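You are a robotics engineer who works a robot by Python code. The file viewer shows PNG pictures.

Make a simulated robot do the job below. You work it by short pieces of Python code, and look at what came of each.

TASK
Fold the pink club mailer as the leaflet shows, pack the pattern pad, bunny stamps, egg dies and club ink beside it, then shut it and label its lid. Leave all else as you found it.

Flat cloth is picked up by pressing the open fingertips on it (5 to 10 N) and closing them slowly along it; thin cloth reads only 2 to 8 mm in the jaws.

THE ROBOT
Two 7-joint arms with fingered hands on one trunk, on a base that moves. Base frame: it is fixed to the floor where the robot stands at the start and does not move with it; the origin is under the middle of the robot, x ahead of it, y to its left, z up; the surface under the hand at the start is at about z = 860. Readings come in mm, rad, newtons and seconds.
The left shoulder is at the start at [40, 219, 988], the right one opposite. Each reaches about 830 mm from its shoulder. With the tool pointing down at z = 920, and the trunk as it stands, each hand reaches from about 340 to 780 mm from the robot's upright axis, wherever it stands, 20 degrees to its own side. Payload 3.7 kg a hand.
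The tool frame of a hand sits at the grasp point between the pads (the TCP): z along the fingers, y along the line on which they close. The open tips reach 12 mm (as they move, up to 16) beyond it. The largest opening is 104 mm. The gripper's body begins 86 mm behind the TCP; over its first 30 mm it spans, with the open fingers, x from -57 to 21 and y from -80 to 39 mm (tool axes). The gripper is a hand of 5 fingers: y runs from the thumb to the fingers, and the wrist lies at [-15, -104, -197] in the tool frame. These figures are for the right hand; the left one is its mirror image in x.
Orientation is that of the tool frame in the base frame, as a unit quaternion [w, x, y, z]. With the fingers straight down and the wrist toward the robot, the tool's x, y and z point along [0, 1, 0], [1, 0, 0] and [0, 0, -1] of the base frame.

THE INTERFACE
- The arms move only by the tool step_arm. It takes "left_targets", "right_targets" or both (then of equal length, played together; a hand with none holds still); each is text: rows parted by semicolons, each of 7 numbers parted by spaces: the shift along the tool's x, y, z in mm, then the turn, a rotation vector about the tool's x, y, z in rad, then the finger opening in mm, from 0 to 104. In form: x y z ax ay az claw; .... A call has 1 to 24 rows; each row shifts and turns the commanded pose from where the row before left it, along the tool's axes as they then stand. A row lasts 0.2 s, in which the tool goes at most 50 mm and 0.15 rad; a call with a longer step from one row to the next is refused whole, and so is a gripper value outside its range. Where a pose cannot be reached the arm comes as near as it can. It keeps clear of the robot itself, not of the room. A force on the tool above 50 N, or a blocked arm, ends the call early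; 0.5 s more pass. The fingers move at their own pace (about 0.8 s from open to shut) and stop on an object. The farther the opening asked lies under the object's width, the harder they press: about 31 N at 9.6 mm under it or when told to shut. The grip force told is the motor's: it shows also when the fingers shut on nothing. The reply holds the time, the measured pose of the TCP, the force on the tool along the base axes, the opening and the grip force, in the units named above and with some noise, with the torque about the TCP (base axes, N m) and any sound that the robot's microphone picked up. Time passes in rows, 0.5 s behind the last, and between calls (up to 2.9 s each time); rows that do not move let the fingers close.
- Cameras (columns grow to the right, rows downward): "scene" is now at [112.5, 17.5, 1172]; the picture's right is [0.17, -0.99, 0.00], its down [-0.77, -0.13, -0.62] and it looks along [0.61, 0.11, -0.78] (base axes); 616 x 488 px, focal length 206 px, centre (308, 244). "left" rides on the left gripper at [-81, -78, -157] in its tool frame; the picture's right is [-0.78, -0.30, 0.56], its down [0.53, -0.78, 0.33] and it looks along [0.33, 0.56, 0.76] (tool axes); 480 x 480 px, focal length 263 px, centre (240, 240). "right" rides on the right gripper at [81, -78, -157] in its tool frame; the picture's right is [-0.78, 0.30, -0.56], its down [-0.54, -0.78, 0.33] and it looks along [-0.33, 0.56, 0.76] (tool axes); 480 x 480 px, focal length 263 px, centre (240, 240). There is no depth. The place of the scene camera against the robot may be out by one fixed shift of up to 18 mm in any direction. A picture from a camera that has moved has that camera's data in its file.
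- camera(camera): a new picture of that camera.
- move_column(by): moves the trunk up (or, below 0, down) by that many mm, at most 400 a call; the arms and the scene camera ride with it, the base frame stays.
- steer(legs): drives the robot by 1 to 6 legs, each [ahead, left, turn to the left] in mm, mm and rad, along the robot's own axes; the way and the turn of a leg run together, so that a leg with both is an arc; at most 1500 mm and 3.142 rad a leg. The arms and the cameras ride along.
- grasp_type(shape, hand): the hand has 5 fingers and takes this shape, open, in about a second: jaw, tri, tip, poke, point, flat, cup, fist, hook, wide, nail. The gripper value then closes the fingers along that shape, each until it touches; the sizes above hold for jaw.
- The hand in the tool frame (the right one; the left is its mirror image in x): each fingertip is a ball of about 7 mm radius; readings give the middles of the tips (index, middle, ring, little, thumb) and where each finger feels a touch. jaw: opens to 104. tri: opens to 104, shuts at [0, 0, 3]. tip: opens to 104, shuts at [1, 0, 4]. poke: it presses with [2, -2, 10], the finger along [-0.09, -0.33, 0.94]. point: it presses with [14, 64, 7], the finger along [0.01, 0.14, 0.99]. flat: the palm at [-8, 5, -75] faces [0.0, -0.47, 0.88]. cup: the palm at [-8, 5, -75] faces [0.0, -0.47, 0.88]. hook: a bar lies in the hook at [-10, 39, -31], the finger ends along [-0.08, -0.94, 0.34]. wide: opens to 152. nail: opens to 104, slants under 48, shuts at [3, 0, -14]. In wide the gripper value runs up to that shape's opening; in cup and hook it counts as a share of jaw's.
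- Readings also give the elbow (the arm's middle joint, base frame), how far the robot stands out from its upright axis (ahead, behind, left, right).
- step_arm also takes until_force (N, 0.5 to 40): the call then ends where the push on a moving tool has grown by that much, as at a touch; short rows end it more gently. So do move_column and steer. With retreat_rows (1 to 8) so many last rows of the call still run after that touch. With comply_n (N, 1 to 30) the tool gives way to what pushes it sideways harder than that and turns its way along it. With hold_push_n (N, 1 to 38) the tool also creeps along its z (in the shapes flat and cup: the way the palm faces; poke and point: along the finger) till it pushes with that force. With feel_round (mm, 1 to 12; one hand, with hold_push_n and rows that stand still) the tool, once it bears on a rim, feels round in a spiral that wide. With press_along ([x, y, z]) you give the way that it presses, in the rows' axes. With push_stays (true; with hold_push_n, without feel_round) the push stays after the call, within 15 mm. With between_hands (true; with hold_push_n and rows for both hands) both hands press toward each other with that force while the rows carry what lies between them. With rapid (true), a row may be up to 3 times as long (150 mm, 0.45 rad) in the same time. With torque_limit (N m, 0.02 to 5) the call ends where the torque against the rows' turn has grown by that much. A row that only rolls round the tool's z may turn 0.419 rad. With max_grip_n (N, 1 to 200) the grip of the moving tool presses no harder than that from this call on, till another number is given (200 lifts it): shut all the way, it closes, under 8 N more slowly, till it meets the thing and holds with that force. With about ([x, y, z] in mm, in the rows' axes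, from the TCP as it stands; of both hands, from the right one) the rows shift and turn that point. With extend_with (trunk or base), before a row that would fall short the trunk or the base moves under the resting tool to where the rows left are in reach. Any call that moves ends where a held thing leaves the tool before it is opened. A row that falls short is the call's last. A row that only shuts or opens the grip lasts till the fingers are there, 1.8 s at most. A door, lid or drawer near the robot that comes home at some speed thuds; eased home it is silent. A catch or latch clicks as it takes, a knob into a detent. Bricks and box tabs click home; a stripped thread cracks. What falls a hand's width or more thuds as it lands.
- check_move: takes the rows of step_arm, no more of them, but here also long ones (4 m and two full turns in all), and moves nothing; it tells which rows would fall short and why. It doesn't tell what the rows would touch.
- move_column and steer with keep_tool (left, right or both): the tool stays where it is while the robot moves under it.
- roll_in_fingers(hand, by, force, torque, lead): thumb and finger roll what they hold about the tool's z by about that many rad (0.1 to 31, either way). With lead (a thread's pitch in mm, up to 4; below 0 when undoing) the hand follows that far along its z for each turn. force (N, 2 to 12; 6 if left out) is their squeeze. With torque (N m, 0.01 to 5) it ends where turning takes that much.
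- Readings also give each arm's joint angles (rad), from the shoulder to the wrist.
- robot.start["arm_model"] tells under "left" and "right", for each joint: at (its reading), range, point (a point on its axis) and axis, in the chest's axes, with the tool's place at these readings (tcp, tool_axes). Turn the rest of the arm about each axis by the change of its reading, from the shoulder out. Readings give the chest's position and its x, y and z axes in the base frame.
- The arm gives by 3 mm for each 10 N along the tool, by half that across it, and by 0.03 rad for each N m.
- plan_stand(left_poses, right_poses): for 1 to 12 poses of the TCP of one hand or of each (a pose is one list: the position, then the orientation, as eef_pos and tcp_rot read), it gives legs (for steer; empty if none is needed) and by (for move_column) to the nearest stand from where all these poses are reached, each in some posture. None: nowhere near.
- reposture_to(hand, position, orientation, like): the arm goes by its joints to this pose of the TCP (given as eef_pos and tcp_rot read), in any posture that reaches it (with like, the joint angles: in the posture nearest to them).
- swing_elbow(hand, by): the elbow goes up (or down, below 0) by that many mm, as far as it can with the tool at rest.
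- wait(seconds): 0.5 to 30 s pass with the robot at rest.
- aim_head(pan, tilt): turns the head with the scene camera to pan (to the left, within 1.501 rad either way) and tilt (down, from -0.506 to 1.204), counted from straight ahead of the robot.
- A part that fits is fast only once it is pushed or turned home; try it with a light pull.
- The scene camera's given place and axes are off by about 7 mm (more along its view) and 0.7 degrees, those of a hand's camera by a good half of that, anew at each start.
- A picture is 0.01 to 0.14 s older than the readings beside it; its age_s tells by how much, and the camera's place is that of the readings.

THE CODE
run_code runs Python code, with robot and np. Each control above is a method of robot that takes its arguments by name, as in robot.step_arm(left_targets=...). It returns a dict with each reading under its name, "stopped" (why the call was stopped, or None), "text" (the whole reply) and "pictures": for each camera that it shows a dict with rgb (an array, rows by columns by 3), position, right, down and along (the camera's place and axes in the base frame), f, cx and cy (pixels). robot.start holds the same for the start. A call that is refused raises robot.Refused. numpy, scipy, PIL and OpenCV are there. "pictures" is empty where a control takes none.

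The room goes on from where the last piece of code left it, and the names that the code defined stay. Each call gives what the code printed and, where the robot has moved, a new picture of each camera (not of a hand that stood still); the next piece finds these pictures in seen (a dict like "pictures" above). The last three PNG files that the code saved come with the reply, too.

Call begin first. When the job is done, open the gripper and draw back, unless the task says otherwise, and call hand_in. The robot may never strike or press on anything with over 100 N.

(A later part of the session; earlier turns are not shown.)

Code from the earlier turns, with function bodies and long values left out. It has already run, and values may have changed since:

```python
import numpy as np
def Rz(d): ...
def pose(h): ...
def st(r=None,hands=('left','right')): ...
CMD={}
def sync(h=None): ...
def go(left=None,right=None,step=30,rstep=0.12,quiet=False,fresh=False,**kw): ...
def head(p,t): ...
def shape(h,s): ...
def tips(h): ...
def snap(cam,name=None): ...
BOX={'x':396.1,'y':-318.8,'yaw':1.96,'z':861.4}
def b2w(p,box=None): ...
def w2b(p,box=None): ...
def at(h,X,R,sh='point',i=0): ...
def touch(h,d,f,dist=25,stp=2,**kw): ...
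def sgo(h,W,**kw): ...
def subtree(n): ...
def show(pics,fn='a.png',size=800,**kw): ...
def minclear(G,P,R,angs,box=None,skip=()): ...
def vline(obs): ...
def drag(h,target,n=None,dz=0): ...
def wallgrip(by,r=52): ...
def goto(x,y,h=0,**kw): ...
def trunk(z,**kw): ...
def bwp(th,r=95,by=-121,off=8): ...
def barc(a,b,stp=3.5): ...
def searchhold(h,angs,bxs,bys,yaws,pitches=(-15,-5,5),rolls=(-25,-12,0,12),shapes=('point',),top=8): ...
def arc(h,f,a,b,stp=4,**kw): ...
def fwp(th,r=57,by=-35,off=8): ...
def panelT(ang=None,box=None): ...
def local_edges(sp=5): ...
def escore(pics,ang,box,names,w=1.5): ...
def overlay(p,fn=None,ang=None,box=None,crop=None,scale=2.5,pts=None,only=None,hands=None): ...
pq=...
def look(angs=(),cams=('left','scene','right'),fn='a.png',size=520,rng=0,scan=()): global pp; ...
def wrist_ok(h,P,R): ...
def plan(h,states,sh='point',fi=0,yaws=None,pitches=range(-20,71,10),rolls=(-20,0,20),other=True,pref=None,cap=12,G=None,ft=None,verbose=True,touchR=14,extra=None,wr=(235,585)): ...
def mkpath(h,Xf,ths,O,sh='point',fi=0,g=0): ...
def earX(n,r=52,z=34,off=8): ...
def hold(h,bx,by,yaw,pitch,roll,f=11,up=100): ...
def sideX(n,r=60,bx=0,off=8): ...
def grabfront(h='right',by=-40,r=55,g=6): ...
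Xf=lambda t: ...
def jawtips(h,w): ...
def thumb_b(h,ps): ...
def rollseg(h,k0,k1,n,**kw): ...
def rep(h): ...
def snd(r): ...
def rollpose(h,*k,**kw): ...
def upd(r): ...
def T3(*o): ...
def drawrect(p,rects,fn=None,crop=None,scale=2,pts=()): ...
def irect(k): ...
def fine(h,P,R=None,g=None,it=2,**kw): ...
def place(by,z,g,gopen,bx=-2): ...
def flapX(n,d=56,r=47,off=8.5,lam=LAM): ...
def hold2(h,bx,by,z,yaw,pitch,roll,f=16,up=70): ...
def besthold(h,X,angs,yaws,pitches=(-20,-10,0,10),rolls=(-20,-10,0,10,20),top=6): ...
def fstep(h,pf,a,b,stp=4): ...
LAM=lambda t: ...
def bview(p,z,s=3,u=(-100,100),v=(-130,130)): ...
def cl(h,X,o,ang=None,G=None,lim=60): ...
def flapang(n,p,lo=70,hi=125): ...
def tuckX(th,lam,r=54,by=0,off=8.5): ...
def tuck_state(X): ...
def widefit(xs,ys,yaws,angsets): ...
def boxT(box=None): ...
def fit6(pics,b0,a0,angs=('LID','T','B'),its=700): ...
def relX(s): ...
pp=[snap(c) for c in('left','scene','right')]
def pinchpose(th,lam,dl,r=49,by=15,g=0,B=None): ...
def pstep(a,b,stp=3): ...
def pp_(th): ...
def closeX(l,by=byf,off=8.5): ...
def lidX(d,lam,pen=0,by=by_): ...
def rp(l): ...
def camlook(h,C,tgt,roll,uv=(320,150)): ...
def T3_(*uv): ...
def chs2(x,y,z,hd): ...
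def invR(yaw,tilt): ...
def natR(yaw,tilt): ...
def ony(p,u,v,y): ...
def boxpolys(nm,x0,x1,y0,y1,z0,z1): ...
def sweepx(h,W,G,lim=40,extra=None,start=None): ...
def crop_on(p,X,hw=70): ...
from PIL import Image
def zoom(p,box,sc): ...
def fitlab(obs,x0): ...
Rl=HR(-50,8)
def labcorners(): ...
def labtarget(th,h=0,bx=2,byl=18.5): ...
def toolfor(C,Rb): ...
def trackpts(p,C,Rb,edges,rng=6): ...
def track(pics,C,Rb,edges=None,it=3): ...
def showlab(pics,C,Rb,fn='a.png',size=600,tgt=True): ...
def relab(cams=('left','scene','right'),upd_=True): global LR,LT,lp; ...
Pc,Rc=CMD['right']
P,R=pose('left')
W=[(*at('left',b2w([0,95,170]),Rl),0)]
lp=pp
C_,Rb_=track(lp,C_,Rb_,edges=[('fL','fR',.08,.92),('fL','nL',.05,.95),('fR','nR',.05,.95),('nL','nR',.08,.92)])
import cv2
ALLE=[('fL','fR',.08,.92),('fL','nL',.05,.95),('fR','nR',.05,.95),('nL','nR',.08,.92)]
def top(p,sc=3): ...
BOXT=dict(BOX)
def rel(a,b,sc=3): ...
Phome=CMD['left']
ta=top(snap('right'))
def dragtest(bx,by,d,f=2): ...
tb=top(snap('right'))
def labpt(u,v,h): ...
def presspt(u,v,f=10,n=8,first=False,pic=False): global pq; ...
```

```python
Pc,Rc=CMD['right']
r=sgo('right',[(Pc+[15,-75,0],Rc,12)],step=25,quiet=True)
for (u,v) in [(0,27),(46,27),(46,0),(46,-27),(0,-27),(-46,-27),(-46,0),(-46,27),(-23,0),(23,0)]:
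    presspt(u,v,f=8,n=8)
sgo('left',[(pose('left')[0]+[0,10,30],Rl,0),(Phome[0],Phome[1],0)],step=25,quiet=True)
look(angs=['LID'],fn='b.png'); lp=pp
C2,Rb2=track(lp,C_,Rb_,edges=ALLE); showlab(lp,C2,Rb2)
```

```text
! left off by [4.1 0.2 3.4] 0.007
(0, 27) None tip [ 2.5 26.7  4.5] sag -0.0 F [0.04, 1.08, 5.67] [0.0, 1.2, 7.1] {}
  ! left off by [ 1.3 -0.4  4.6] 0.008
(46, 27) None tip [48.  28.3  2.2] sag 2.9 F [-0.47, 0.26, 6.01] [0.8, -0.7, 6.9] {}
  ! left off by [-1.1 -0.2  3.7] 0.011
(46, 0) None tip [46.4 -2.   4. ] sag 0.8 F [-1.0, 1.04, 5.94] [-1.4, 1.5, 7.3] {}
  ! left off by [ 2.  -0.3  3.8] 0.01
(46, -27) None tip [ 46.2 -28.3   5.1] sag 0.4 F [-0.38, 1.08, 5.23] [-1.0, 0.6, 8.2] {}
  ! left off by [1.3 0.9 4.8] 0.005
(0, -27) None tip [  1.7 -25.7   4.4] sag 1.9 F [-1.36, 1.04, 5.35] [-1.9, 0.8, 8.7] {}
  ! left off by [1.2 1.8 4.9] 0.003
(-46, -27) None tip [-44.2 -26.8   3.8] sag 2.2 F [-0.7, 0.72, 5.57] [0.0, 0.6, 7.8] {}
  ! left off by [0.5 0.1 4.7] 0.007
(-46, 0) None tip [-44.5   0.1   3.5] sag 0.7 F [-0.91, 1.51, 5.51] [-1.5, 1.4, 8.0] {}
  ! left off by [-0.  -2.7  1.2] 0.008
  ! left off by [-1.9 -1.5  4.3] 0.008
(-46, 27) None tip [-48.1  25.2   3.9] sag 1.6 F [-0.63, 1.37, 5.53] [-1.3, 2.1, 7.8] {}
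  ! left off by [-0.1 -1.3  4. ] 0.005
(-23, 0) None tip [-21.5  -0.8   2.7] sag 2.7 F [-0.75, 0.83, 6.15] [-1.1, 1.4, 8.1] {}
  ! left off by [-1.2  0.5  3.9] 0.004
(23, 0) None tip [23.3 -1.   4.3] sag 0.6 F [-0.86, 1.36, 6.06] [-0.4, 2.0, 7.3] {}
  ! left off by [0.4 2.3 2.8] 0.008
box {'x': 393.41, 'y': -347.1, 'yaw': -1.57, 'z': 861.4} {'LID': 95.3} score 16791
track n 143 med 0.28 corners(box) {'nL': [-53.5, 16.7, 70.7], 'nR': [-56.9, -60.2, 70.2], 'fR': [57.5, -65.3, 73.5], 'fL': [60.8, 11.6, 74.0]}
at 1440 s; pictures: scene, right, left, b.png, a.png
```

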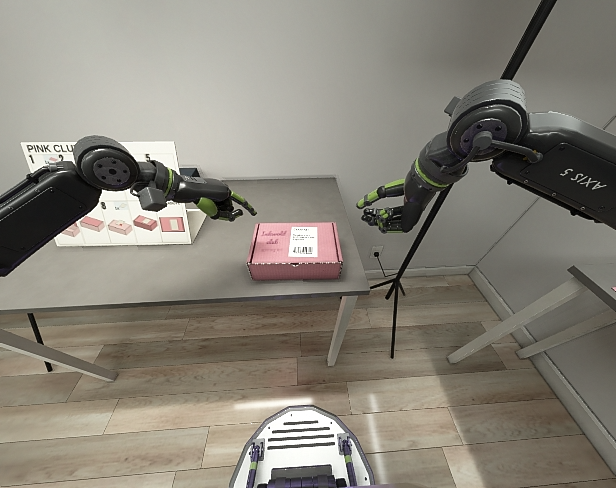

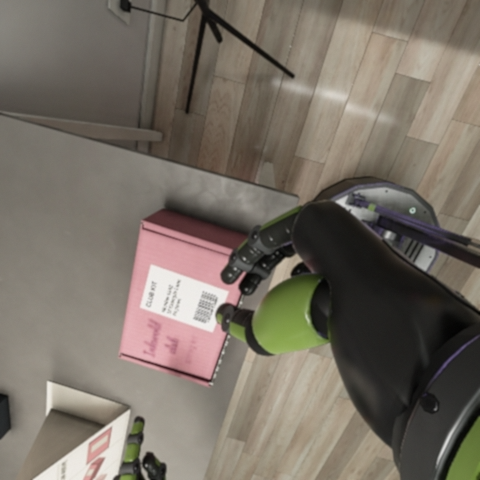

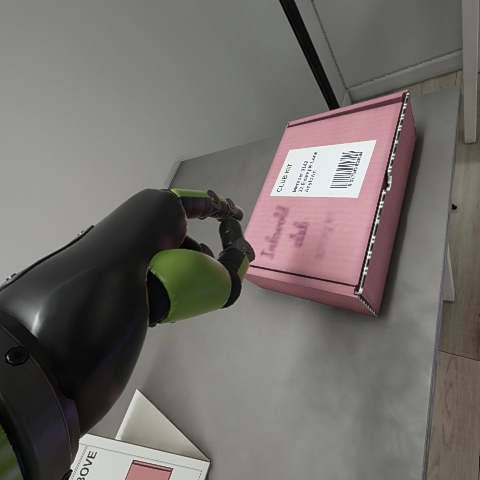

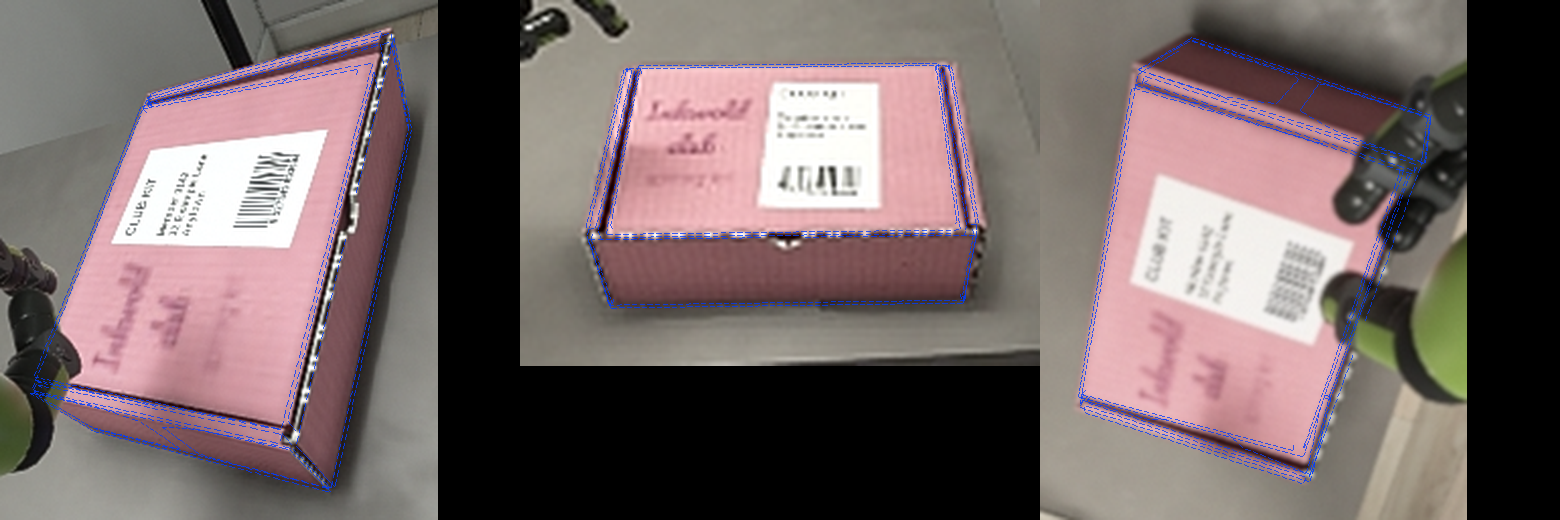

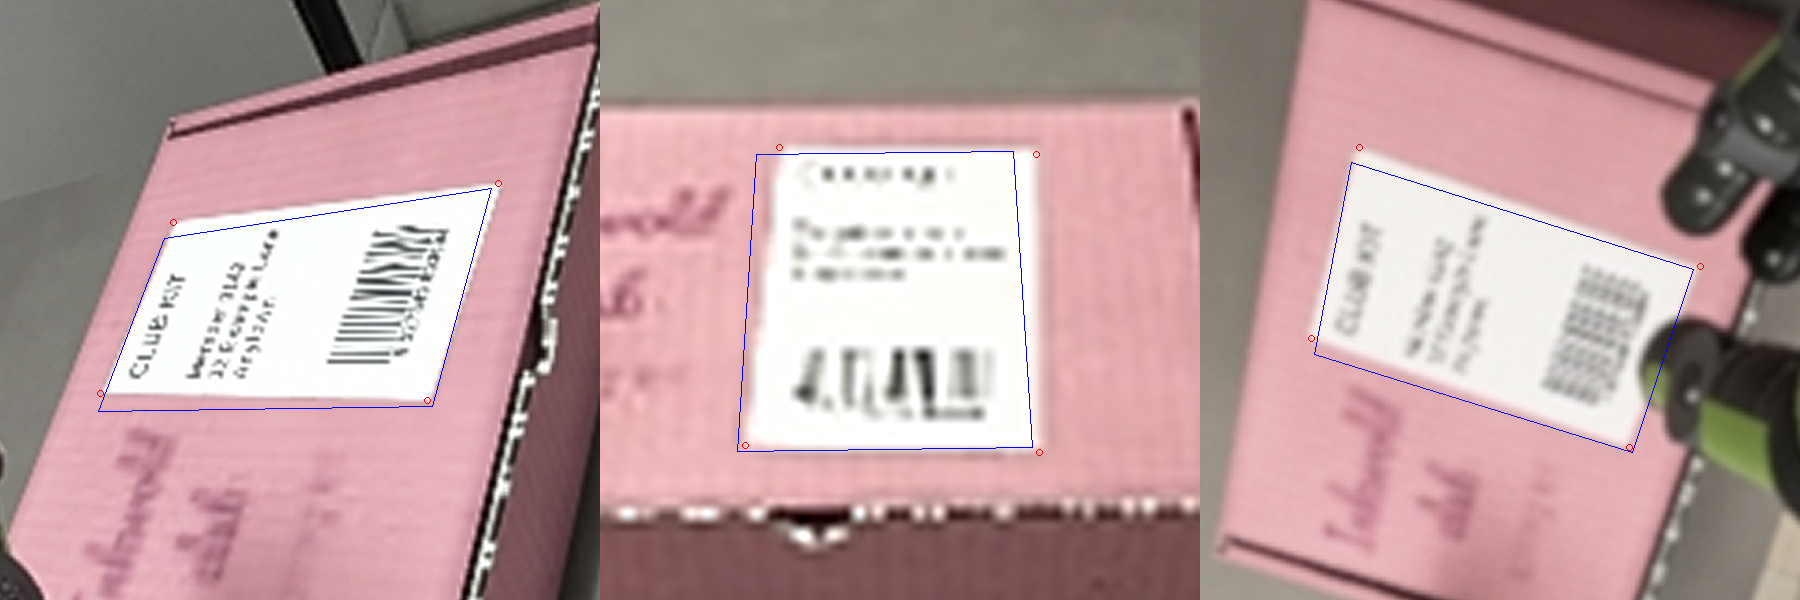

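```python
sync()
P,R=pose('left'); sgo('left',[(P+[-50,40,50],R,0)],step=25,quiet=True)
P,R=pose('right'); sgo('right',[(P+[-40,-30,20],R,60)],step=25,quiet=True)
shape('left','jaw'); shape('right','jaw'); sync()
go(left=[(*CMD['left'],104,2)],right=[(*CMD['right'],104,2)],quiet=True)
r=robot.wait(seconds=20); upd(r); st()
head(0.35,0.7)
pa_=snap('scene'); 
head(-0.05,0.8)
look(angs=[],fn='b.png'); lp=pp
C3,Rb3=track(lp[:2],C2,Rb2,edges=ALLE); print(np.round(C3-C2,1))
Image.fromarray(pa_['rgb']).resize((1232,976)).save('a.png')
```

```text
! left off by [ 0.7 -2.4 -0.6] 0.002
left jaw [[-5.5, 56.4, 3.8], [11.5, 50.6, 3.7], [27.9, 53.4, 2.2], [42.8, 45.5, -13.8], [-2.6, -55.0, 2.6]] 92.7 None
right jaw [[6.0, 57.5, 3.9], [-10.4, 57.8, 3.6], [-28.1, 54.6, 1.3], [-42.6, 45.8, -14.1], [-0.1, -58.3, 1.7]] 94.6 None
t 1466.6 stopped: None
  left [318.1, -156.6, 1074.5] z [ 0.09 -0.11 -0.99] y [ 0.63 -0.76  0.14] F [0.1, -0.7, -0.4] w 102.9 g 0.1 jaw
     q [1.342, 1.058, -0.948, 1.955, 1.632, -1.218, -0.002] elb [60.3, 147.4, 1133.2]
  right [292.1, -529.9, 1103.4] z [ 0.45  0.71 -0.54] y [-0.06 -0.58 -0.81] F [0.1, 0.1, 0.1] w 101.3 g 0.1 jaw
     q [1.747, 1.108, -1.283, 2.119, -1.438, 1.541, -0.147] elb [46.8, -836.6, 1192.5]
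  * left_mean force [0.05, -0.01, -0.01]
  * right_mean force [0.02, 0.04, -0.02]
box {'x': 393.52, 'y': -347.5, 'yaw': -1.6, 'z': 861.4} {} score 16384
track n 96 med 0.23 corners(box) {'nL': [-54.7, 17.3, 71.3], 'nR': [-57.8, -59.6, 70.3], 'fR': [56.6, -64.2, 73.6], 'fL': [59.6, 12.7, 74.6]}
[-0.9  0.5  0.3]
at 1469 s; pictures: scene, right, left, b.png, a.png
```

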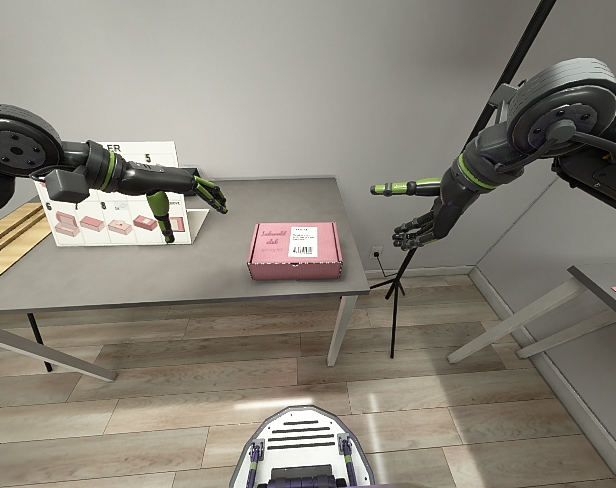

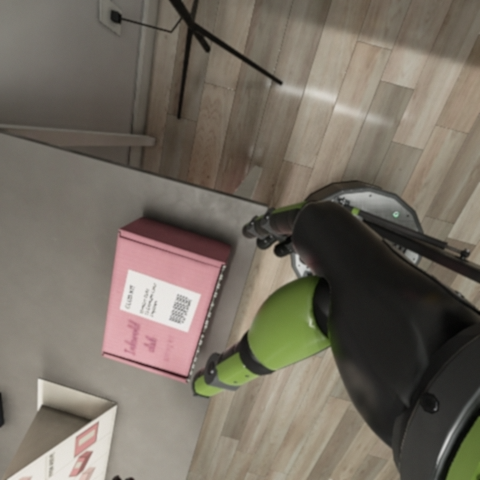

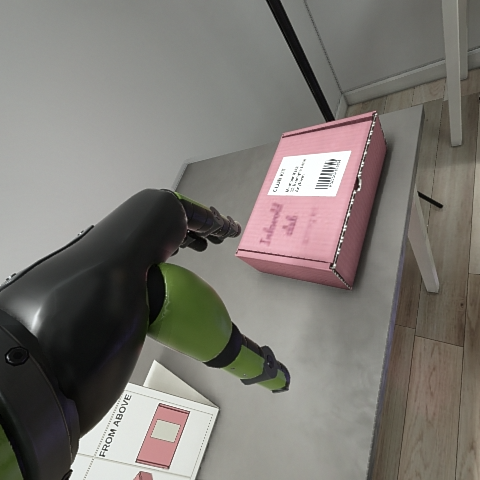

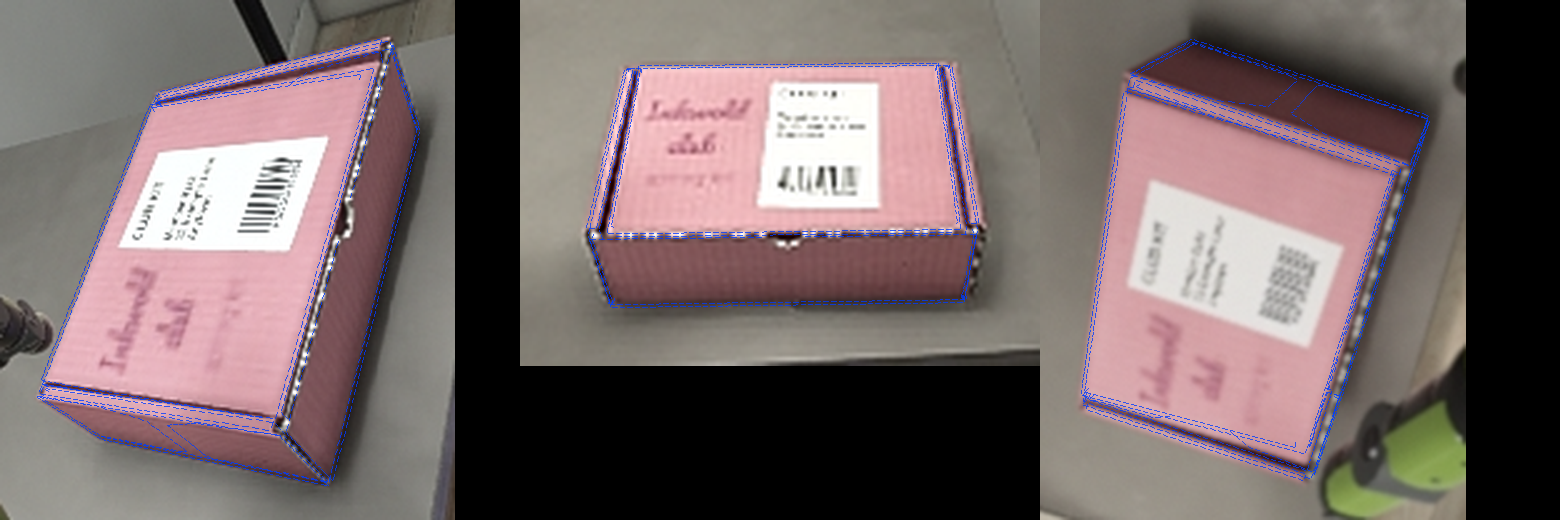

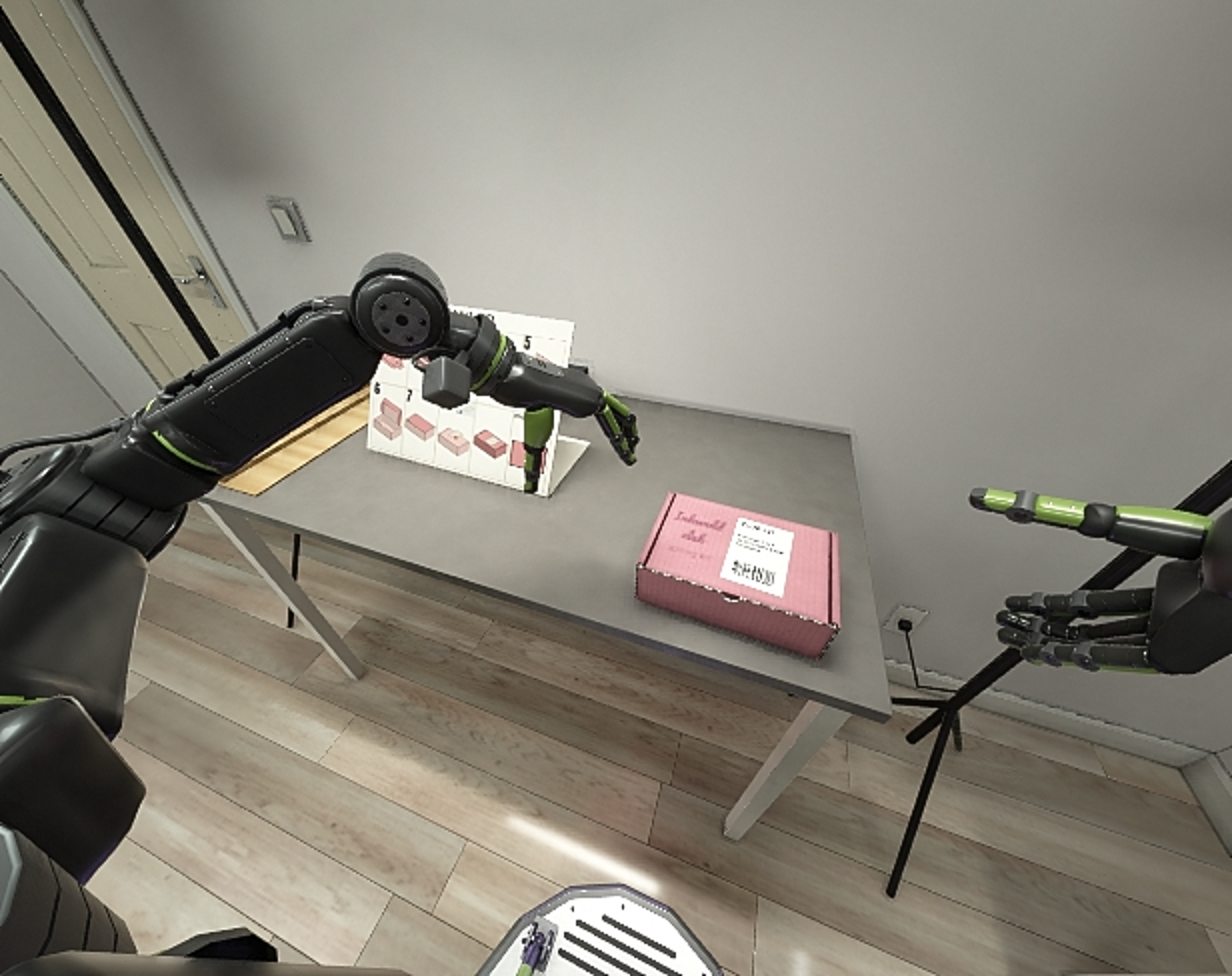

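Request:
hand_in()

```text
Handed in.
```

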